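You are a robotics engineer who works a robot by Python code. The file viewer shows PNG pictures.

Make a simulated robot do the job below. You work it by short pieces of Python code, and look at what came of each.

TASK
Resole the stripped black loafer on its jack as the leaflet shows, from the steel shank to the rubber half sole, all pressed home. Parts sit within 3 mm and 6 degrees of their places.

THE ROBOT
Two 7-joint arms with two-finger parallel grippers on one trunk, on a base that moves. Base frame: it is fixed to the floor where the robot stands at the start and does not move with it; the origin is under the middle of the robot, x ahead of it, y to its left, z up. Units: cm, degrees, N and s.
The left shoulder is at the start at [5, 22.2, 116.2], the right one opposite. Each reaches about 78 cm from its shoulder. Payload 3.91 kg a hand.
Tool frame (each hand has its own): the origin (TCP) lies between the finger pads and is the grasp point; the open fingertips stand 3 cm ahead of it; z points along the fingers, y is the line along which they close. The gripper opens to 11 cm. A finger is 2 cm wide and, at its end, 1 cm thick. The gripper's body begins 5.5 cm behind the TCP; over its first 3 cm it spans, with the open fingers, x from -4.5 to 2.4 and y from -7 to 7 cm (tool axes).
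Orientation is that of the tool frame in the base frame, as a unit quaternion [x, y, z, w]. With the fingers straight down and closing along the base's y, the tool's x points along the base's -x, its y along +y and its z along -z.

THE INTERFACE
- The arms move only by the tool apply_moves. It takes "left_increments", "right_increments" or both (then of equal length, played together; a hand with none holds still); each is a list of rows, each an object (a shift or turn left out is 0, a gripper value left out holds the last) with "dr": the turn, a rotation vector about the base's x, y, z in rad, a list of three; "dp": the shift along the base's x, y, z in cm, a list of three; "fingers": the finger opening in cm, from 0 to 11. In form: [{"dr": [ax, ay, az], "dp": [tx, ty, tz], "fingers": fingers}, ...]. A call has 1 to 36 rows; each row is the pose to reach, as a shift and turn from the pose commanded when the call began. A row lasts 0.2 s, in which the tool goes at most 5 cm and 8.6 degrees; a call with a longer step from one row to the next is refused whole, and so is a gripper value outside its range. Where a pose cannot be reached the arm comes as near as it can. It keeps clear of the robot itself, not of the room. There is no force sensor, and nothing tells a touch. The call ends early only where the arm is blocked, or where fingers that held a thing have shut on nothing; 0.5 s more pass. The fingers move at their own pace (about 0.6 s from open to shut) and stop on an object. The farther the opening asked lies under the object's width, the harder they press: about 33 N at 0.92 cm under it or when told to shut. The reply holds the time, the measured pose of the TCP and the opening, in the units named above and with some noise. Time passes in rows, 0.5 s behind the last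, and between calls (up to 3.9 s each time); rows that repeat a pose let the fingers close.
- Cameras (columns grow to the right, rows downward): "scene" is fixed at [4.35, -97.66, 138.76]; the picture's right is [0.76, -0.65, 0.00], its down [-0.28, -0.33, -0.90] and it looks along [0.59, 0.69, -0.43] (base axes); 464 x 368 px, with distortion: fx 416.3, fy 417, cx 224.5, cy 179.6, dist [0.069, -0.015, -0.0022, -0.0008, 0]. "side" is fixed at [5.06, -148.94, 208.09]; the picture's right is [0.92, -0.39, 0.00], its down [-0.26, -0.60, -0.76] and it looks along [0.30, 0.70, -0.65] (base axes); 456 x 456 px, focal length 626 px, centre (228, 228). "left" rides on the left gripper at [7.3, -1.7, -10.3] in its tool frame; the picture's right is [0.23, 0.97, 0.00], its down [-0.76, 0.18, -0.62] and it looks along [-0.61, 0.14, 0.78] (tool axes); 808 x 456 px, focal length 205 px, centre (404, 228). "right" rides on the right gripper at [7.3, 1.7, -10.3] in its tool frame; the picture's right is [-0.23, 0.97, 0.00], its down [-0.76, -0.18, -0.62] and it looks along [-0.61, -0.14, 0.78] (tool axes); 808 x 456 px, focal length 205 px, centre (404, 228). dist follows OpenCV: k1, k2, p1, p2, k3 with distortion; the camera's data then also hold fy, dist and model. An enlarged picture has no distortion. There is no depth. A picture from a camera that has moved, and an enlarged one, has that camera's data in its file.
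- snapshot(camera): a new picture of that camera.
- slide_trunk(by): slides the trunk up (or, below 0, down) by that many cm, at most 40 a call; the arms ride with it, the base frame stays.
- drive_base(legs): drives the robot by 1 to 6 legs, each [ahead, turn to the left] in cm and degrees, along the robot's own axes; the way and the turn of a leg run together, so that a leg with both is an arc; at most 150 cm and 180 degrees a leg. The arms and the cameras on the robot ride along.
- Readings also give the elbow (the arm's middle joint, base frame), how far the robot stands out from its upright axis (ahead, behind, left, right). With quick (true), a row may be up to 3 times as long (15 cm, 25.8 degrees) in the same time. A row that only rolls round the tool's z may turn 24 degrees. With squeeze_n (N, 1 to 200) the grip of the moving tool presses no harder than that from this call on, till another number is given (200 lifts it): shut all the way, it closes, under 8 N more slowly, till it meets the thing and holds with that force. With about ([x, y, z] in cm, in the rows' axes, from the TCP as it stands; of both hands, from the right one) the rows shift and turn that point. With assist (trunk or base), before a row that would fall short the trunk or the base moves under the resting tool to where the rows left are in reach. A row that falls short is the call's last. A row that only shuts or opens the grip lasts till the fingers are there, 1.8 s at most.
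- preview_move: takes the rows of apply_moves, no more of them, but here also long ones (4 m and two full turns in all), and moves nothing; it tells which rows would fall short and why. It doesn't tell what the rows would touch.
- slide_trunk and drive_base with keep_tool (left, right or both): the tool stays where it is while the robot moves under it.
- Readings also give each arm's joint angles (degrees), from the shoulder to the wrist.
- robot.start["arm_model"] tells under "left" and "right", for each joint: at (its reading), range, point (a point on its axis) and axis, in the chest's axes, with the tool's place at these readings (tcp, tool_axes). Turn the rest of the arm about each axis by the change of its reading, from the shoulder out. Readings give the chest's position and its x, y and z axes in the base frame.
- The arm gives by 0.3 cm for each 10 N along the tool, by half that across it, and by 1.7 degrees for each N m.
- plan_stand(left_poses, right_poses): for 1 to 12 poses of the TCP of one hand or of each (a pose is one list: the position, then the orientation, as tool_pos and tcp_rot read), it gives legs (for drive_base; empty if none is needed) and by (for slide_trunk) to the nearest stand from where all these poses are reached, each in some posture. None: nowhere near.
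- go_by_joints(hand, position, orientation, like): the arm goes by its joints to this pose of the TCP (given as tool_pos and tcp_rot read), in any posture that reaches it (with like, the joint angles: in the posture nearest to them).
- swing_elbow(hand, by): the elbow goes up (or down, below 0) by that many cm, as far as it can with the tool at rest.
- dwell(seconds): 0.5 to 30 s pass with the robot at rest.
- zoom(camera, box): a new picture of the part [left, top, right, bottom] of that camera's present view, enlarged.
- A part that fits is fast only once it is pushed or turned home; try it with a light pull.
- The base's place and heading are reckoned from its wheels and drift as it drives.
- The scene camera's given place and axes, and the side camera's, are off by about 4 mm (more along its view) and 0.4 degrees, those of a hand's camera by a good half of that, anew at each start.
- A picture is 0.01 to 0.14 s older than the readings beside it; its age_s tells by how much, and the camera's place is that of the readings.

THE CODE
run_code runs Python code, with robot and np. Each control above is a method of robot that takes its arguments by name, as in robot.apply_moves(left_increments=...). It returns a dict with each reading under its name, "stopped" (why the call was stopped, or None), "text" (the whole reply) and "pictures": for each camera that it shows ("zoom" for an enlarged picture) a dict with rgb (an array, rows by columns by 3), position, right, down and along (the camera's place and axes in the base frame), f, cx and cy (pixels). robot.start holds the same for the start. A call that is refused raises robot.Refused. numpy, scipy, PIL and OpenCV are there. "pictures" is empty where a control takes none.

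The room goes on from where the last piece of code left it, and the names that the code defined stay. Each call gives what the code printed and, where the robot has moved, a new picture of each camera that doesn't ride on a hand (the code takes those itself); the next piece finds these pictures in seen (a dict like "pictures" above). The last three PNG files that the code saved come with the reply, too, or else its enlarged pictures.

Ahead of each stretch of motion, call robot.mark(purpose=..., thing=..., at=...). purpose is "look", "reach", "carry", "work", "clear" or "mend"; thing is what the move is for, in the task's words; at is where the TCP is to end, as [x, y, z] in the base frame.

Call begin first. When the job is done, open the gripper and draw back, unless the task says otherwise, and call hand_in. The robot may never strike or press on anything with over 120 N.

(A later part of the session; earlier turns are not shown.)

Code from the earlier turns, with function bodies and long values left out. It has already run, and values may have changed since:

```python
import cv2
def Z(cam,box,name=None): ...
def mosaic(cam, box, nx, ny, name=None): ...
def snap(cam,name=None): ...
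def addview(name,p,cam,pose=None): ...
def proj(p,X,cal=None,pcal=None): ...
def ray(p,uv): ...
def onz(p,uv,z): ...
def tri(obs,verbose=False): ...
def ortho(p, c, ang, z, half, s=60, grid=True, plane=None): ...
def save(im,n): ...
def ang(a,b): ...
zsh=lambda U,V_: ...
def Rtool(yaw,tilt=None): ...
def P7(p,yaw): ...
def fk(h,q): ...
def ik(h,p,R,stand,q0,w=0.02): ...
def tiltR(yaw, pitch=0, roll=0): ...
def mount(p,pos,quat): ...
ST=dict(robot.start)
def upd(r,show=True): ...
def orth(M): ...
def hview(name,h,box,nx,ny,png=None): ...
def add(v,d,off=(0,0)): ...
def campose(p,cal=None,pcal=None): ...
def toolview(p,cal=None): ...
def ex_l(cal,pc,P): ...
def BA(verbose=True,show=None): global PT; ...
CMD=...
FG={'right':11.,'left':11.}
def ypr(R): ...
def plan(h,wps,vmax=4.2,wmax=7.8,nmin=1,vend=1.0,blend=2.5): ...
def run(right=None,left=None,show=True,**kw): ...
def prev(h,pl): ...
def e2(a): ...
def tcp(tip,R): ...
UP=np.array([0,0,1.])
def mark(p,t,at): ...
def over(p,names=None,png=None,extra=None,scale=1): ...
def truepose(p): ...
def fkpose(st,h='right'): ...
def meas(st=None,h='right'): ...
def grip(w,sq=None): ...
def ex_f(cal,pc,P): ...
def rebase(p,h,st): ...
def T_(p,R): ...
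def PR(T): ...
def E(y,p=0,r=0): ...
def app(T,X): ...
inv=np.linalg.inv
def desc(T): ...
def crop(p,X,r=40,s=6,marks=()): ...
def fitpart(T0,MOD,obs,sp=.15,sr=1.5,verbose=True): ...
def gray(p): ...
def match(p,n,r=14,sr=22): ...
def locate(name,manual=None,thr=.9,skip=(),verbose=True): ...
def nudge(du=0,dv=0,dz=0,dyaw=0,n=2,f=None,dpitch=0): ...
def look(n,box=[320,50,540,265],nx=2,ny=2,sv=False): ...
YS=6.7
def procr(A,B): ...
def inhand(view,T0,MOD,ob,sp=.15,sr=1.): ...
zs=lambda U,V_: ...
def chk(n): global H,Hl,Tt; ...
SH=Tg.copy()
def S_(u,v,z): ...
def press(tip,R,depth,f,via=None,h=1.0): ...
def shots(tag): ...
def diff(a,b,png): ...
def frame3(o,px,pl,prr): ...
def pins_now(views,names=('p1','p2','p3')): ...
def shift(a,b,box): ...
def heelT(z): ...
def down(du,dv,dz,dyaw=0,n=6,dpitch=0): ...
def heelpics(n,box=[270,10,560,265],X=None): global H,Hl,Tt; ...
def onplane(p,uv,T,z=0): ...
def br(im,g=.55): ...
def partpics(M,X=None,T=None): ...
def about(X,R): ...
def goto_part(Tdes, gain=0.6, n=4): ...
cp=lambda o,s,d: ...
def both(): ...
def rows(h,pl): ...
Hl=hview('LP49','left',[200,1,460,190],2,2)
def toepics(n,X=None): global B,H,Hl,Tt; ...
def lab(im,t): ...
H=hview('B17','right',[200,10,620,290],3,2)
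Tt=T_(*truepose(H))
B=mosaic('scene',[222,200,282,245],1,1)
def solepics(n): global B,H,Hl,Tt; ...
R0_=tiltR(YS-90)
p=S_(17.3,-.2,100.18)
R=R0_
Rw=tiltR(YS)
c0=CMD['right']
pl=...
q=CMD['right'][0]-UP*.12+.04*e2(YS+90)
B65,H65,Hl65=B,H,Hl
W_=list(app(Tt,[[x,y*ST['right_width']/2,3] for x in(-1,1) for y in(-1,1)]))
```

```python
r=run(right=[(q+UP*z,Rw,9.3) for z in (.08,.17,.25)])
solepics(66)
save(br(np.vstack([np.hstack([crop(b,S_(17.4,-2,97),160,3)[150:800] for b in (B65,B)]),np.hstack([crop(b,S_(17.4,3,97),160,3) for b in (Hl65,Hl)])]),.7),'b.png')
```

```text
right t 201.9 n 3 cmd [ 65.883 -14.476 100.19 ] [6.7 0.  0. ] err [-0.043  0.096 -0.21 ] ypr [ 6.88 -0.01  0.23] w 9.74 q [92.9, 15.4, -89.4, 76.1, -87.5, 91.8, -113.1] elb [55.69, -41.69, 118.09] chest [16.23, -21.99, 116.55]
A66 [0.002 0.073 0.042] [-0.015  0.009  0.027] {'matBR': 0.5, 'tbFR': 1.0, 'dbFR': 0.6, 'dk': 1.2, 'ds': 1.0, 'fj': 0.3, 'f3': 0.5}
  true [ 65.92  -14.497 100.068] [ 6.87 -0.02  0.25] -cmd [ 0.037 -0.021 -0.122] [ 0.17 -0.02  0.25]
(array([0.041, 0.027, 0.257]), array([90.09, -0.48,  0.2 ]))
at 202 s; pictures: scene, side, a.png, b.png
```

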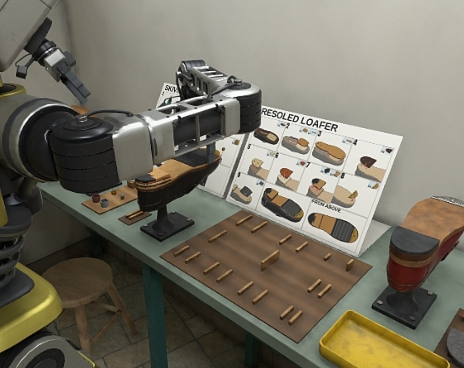

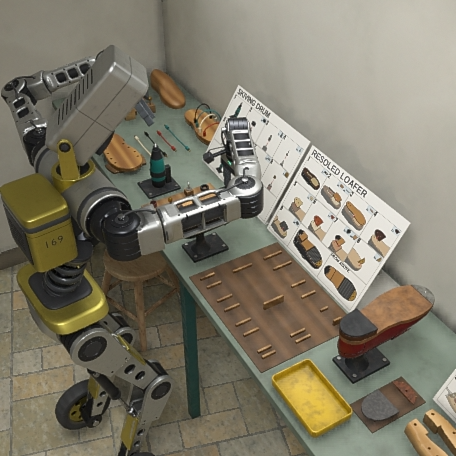

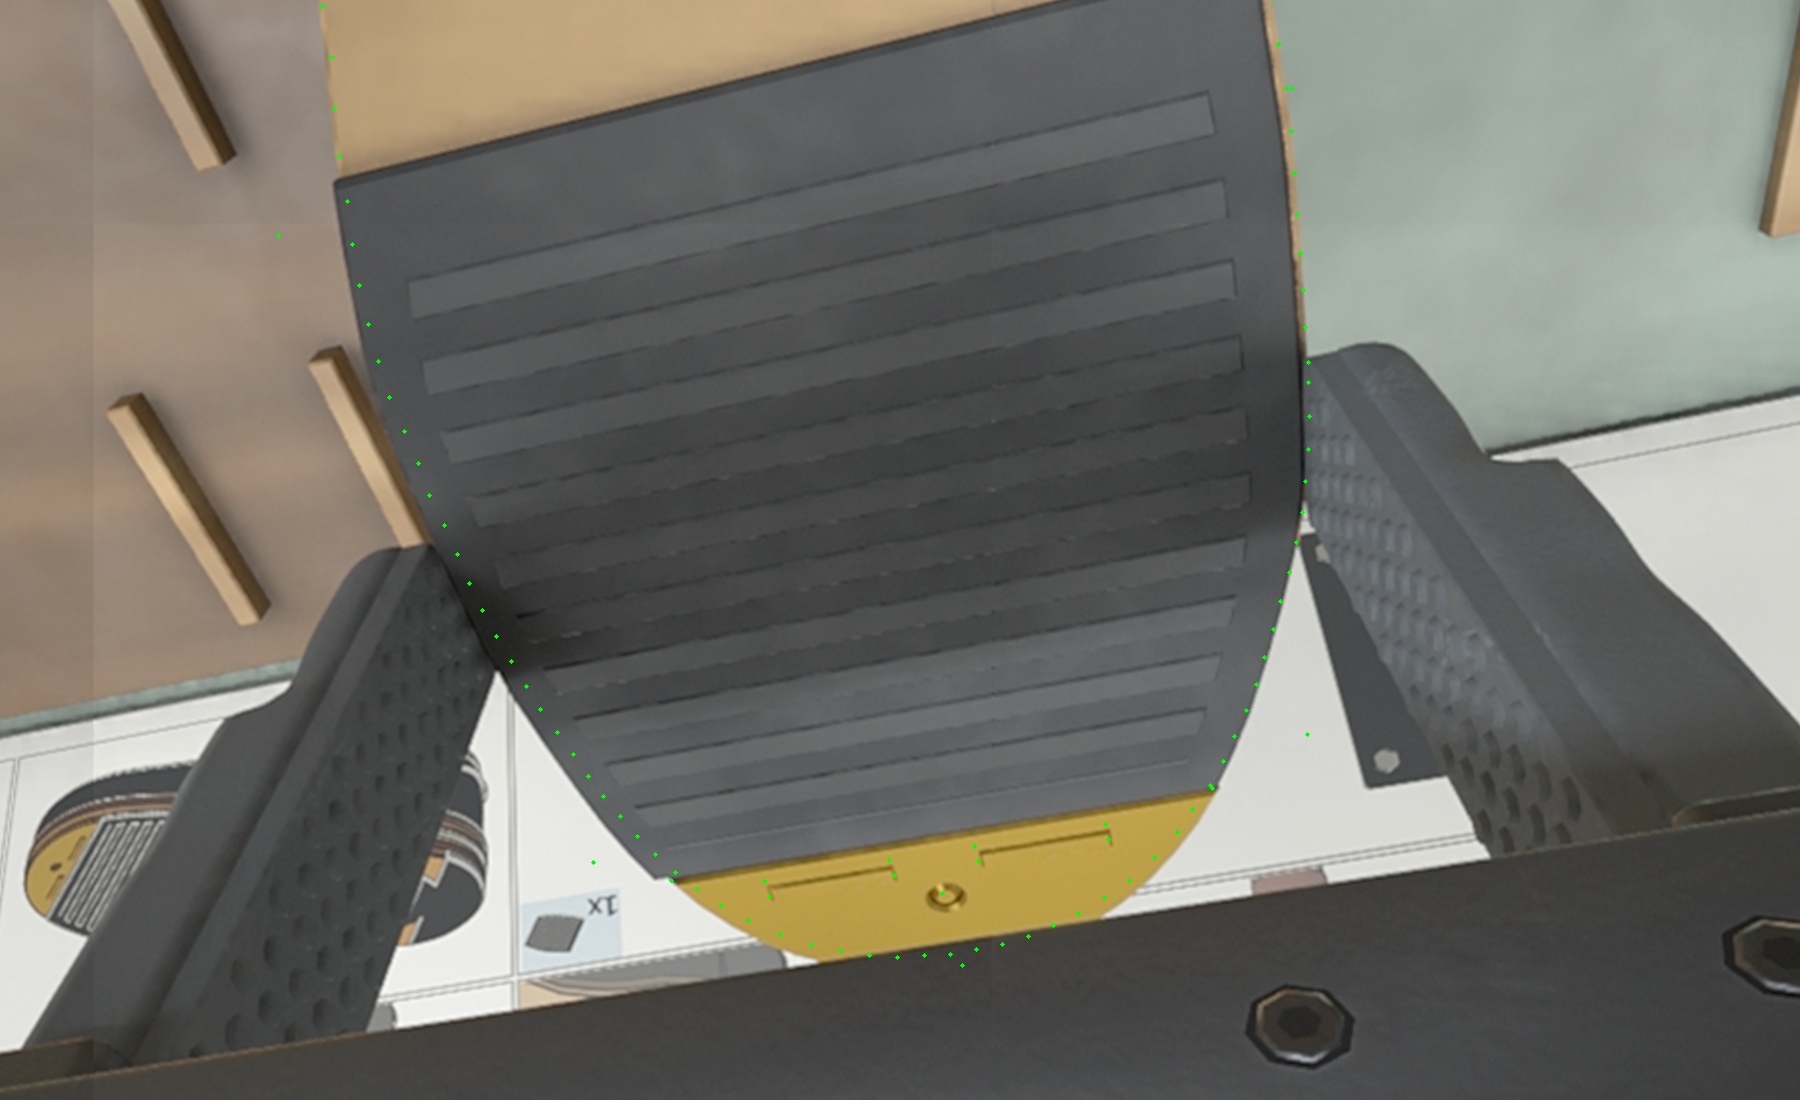

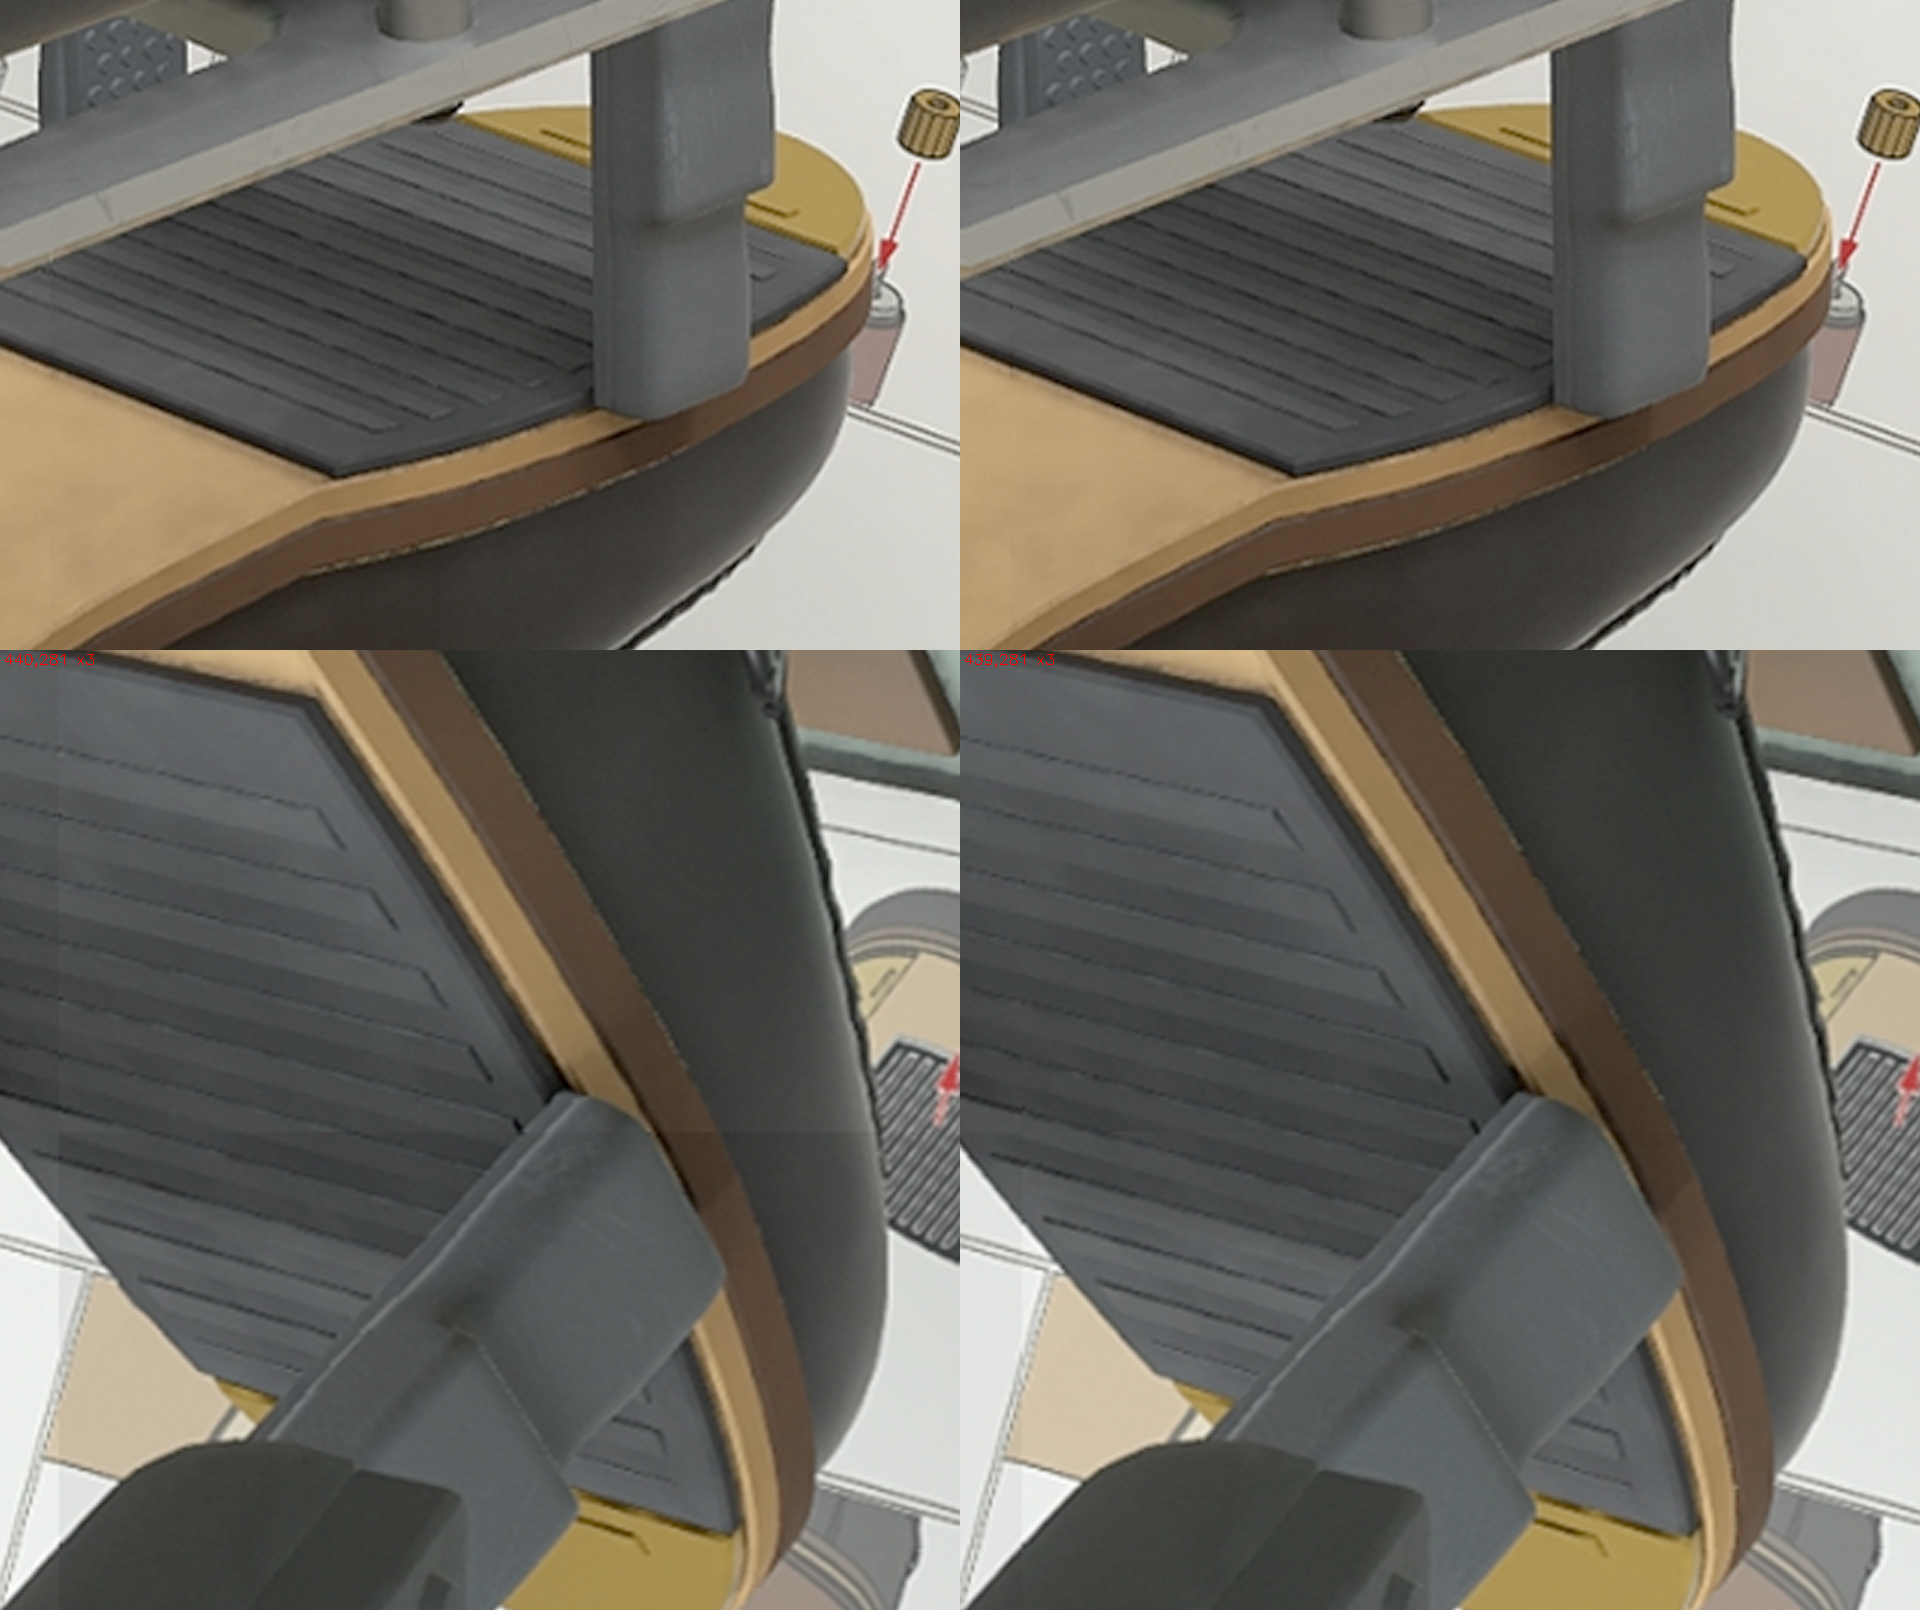

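```python
end=np.array([60.,-26.,116.])
mark('clear','rubber half sole',end)
pl=[(q+UP*.08,Rw,9.3),(q+UP*.08,Rw,11.)]
c0=CMD['right']; f0=FG['right']; CMD['right']=[q+UP*.08,Rw]; FG['right']=11.
pl+=plan('right',[(q+UP*5,Rw,11.),(end,Rw,11.)])
CMD['right']=c0; FG['right']=f0
run(right=pl,squeeze_n=20)
B=mosaic('scene',[125,138,235,245],2,2); addview('ScF',B,'scene')
S=mosaic('side',[165,170,275,266],2,2); addview('SiF',S,'side')
Hl=hview('LP67','left',[225,1,385,200],2,2); locate('LP67',thr=.85)
def fit(im,h): return cv2.resize(im,(int(im.shape[1]*h/im.shape[0]),h),interpolation=cv2.INTER_CUBIC)
save(br(np.hstack([fit(B['rgb'],900),fit(S['rgb'],900)])[:,:1990],.75),'a.png')
save(br(fit(np.ascontiguousarray(np.rot90(Hl['rgb'],-1)),1300),.75),'b.png')
L=mosaic('side',[280,160,412,305],2,2); save(fit(L['rgb'],1500),'c.png')
```

```text
right t 204.5 n 10 cmd [ 60. -26. 116.] [6.7 0.  0. ] err [0.07 0.01 0.04] ypr [ 6.88 -0.02  0.34] w 11.01 q [115.5, 35.9, -87.9, 96.5, -66.9, 103.8, -110.0] elb [51.86, -52.91, 127.58] chest [16.28, -21.88, 116.31]
LP67 [ 0.003 -0.011  0.007] [-0.006  0.029  0.04 ] {'matBR': 0.3, 'matBL': 0.7, 'boltNL': 0.3, 'boltFL': 0.3, 'boltFR': 0.2, 'boltNR': 0.7, 'tbFR': 1.3, 'tbFL': 0.8, 'f2': 0.2, 'f4': 1.1, 'f1': 0.0, 'f3': 0.2}
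at 205 s; pictures: scene, side, a.png, b.png, c.png
```

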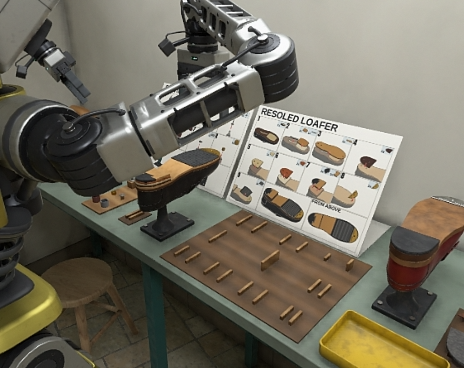

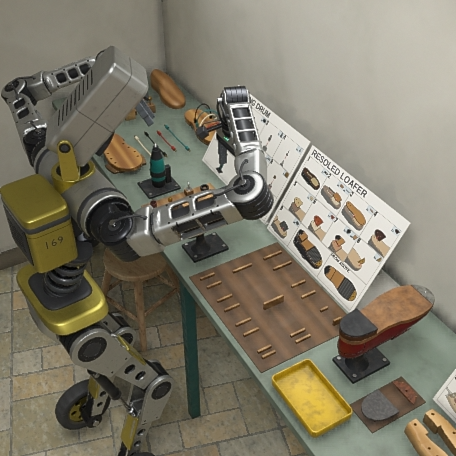

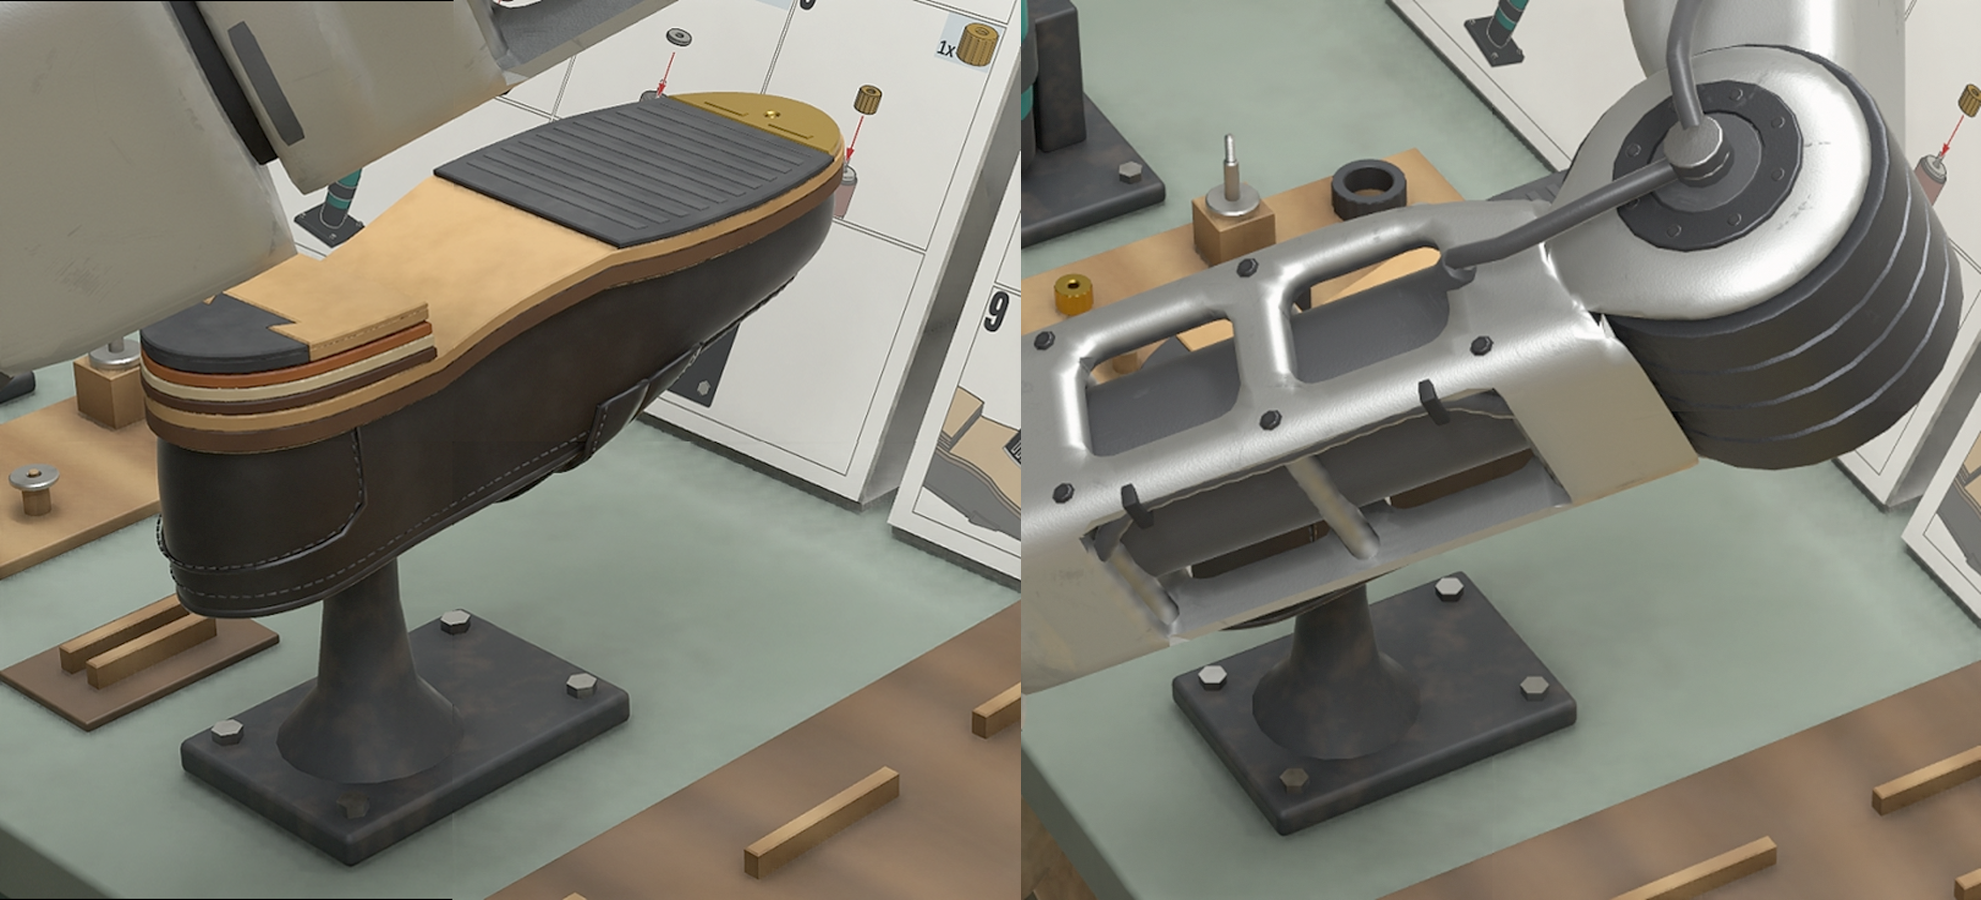

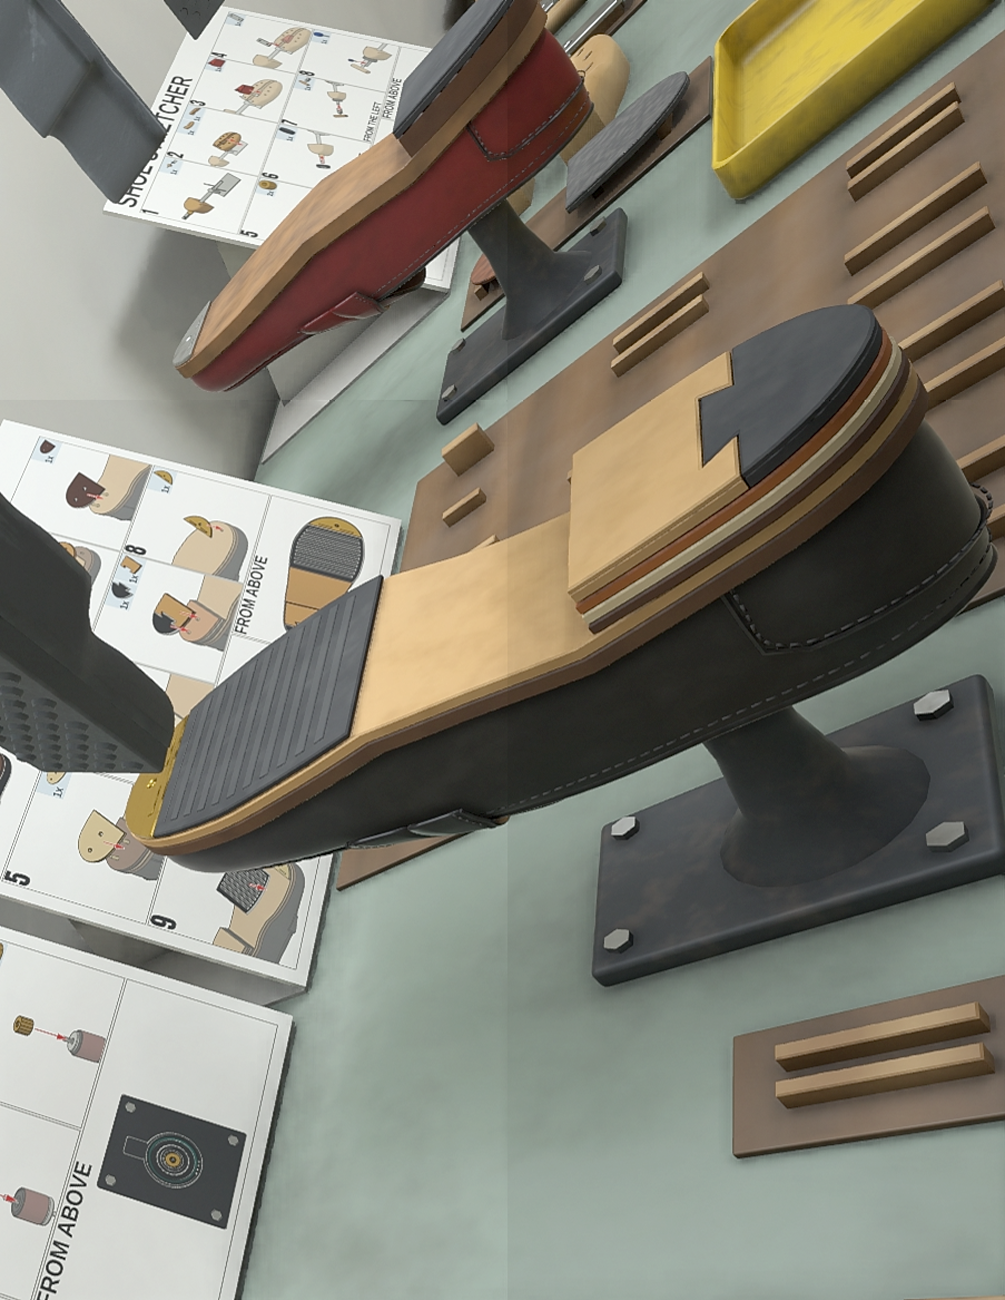

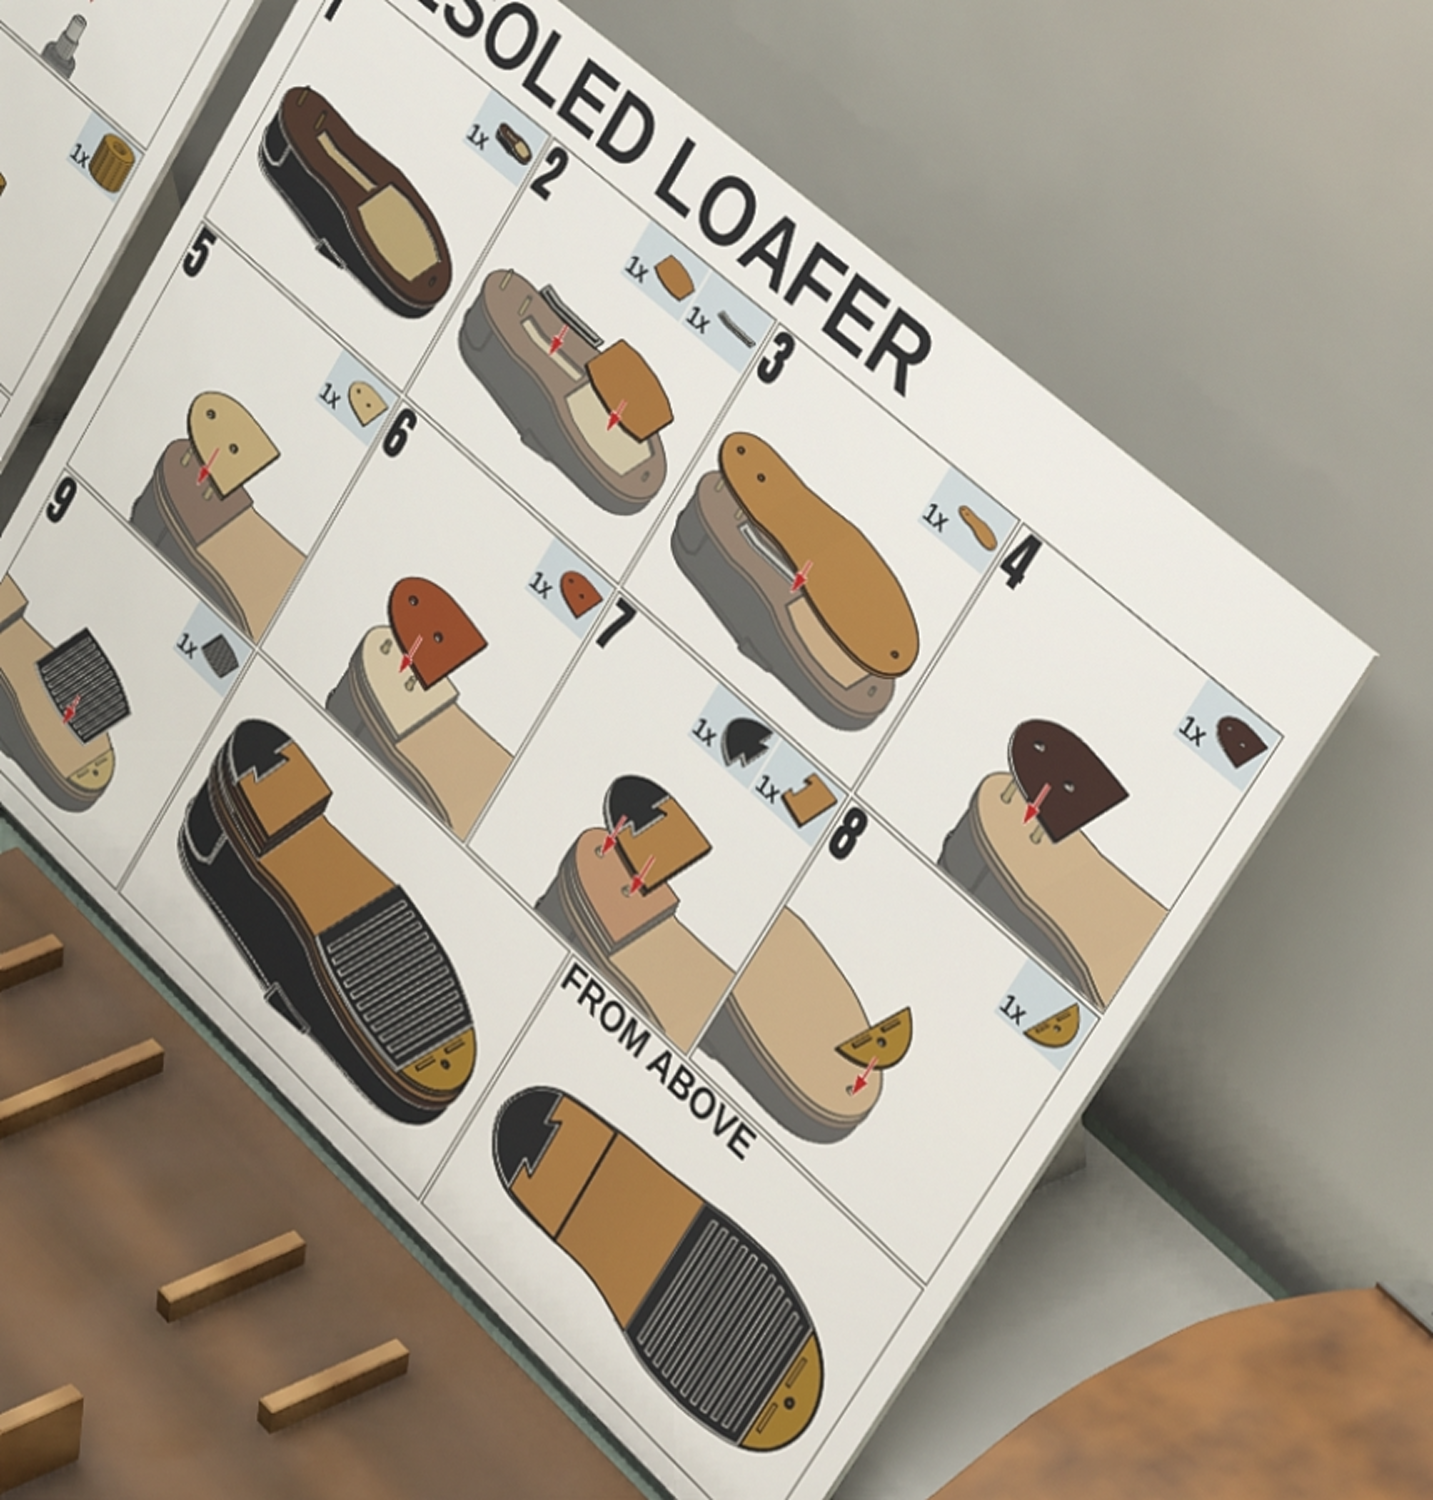

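```python
ims=[]
for cam in ('side','scene'):
    a=robot.start['pictures'][cam]['rgb']; b=robot.snapshot(camera=cam)['pictures'][cam]['rgb']
    im=np.hstack([a,b]); ims.append(cv2.resize(im,(1856,int(im.shape[0]*1856/im.shape[1])),interpolation=cv2.INTER_CUBIC))
save(np.vstack(ims),'a.png')
H=hview('A68','right',[400,20,680,280],2,2); locate('A68',thr=.87,verbose=False)
save(br(ortho(H,S_(0,0,0),YS,97.17,(-3,26,-6.5,6.5),64,grid=False),.7),'b.png')
```

```text
true [ 60.075 -25.99  116.023] [ 6.92 -0.02  0.28] -cmd [0.075 0.01  0.023] [ 0.22 -0.02  0.28]
at 205 s; pictures: a.png, b.png
```

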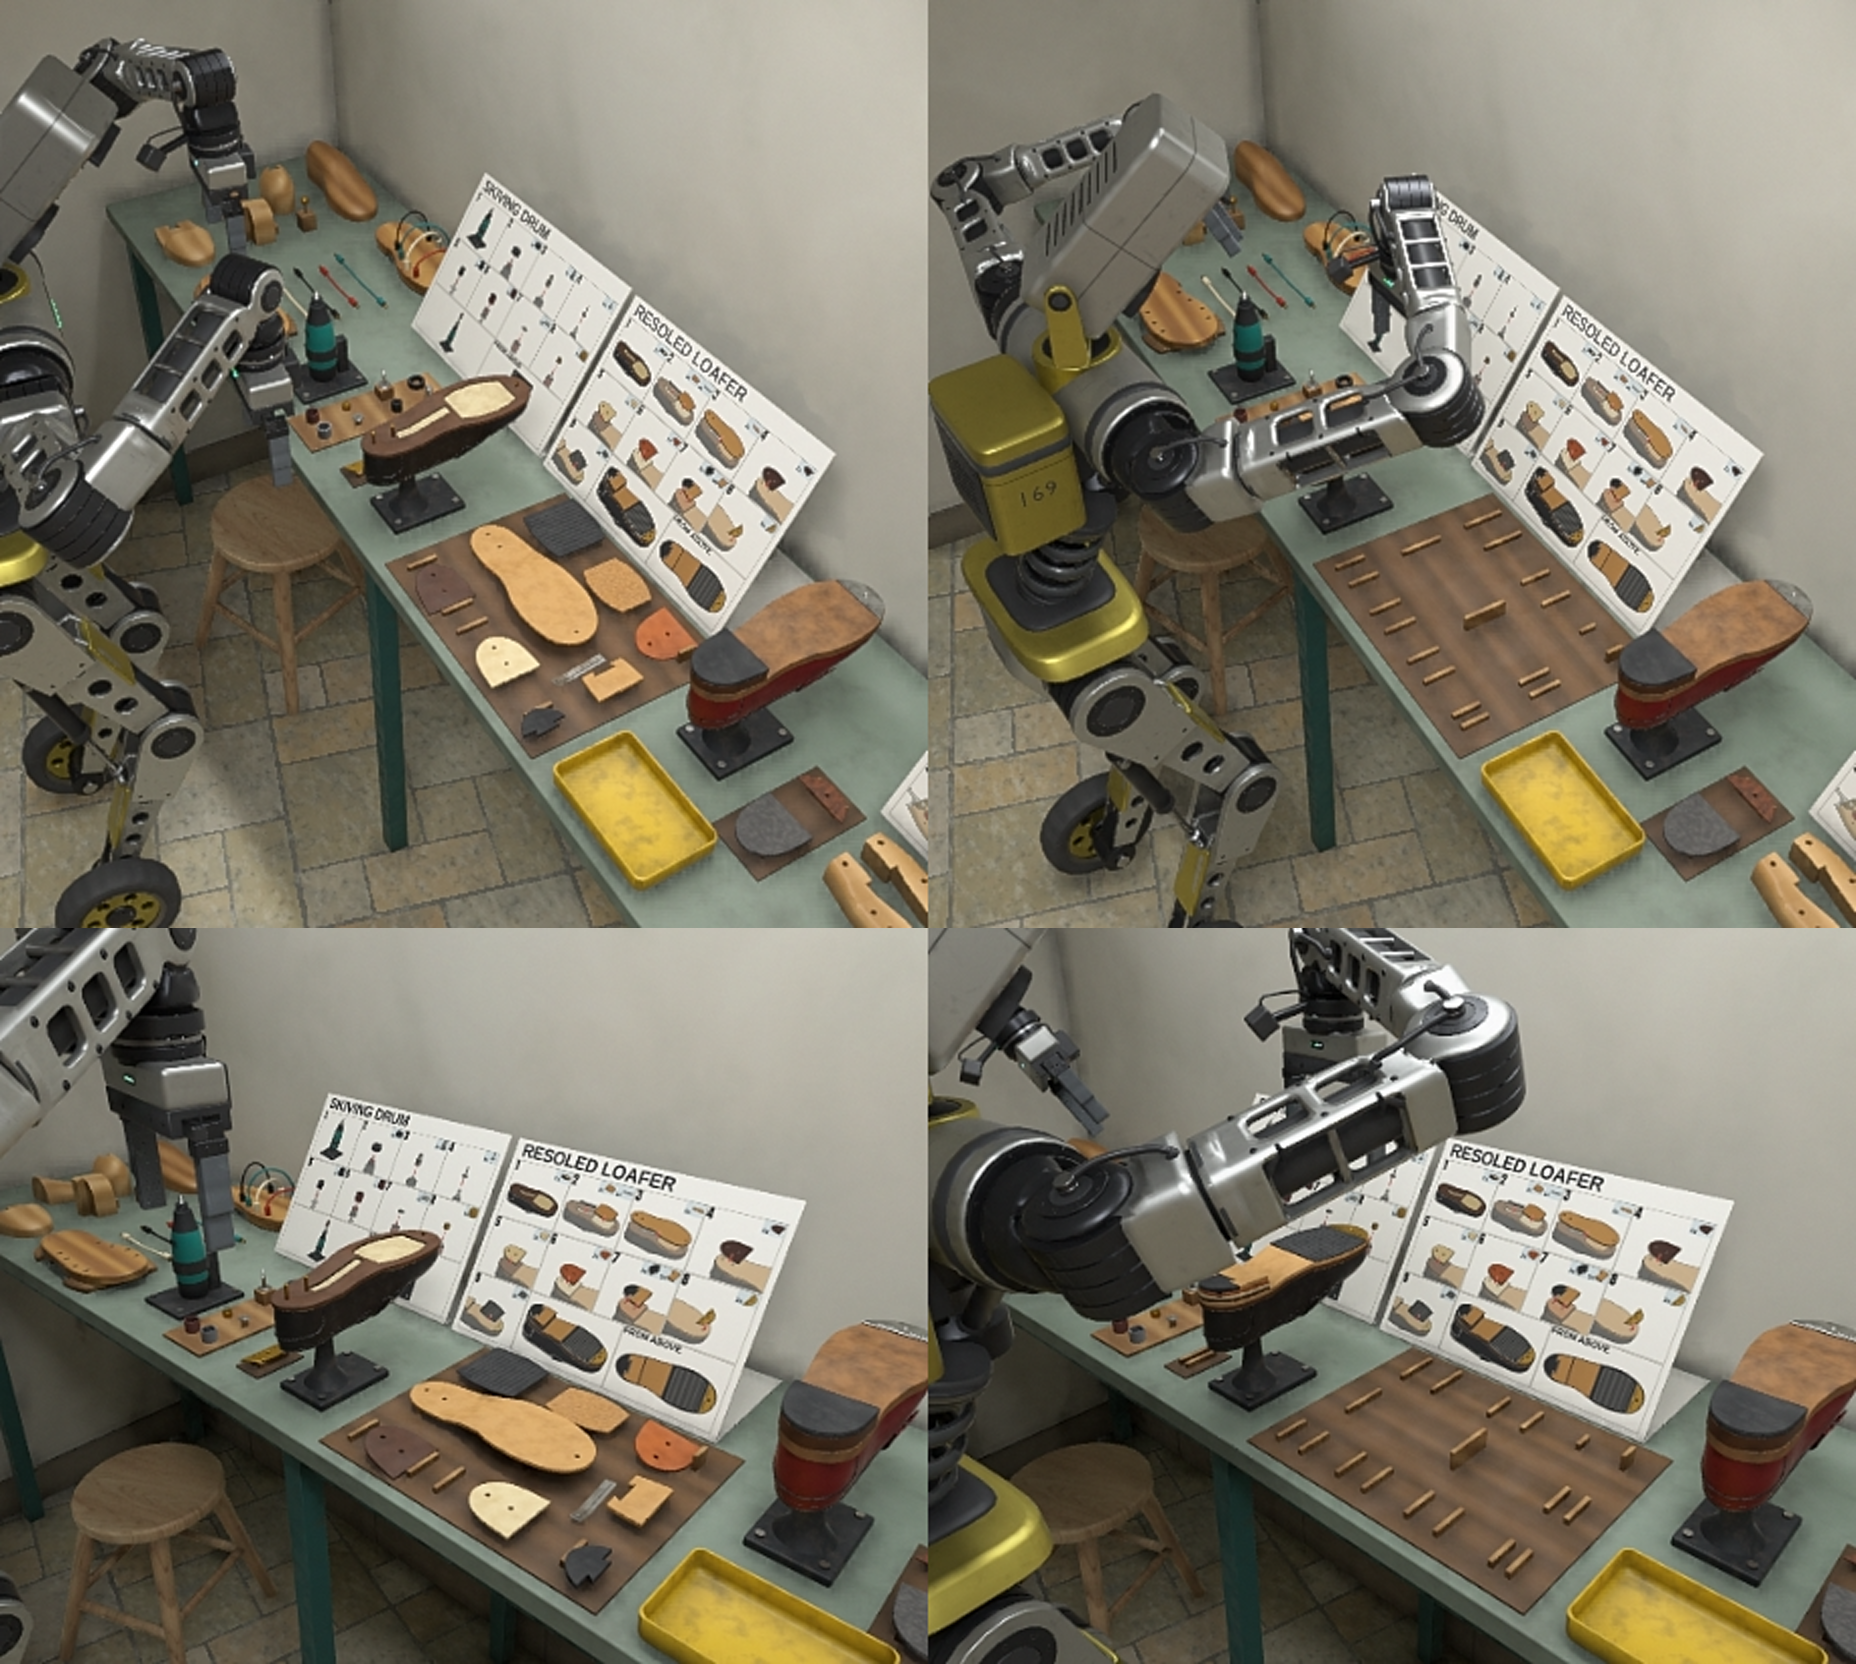

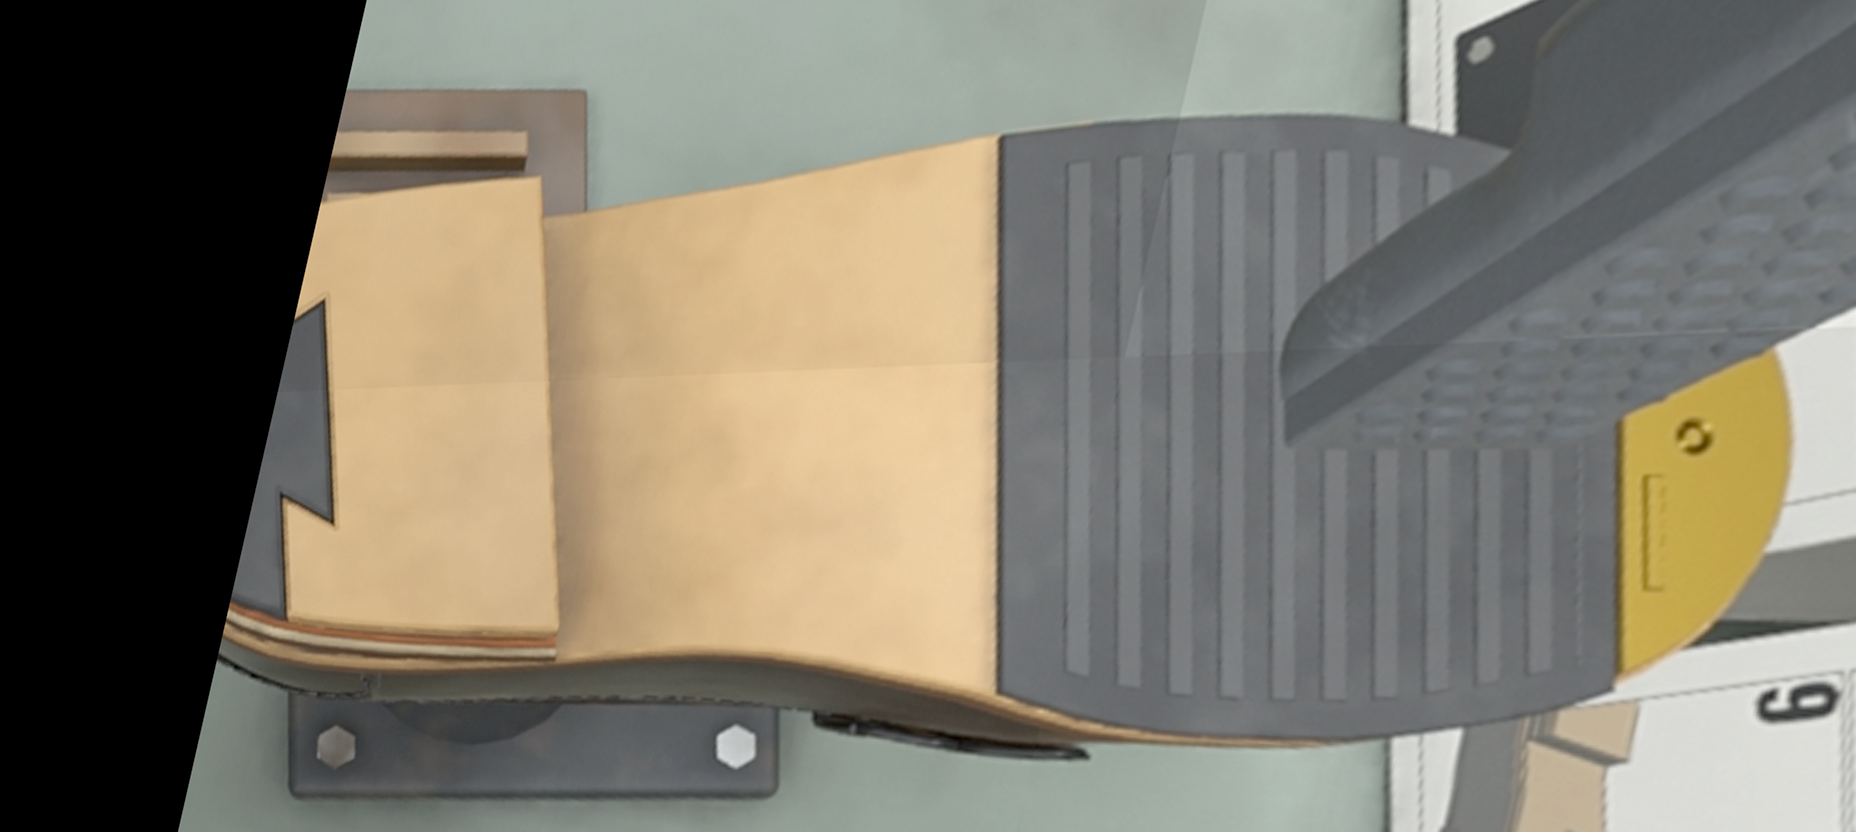

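Request:
hand_in()

```text
Handed in.
```

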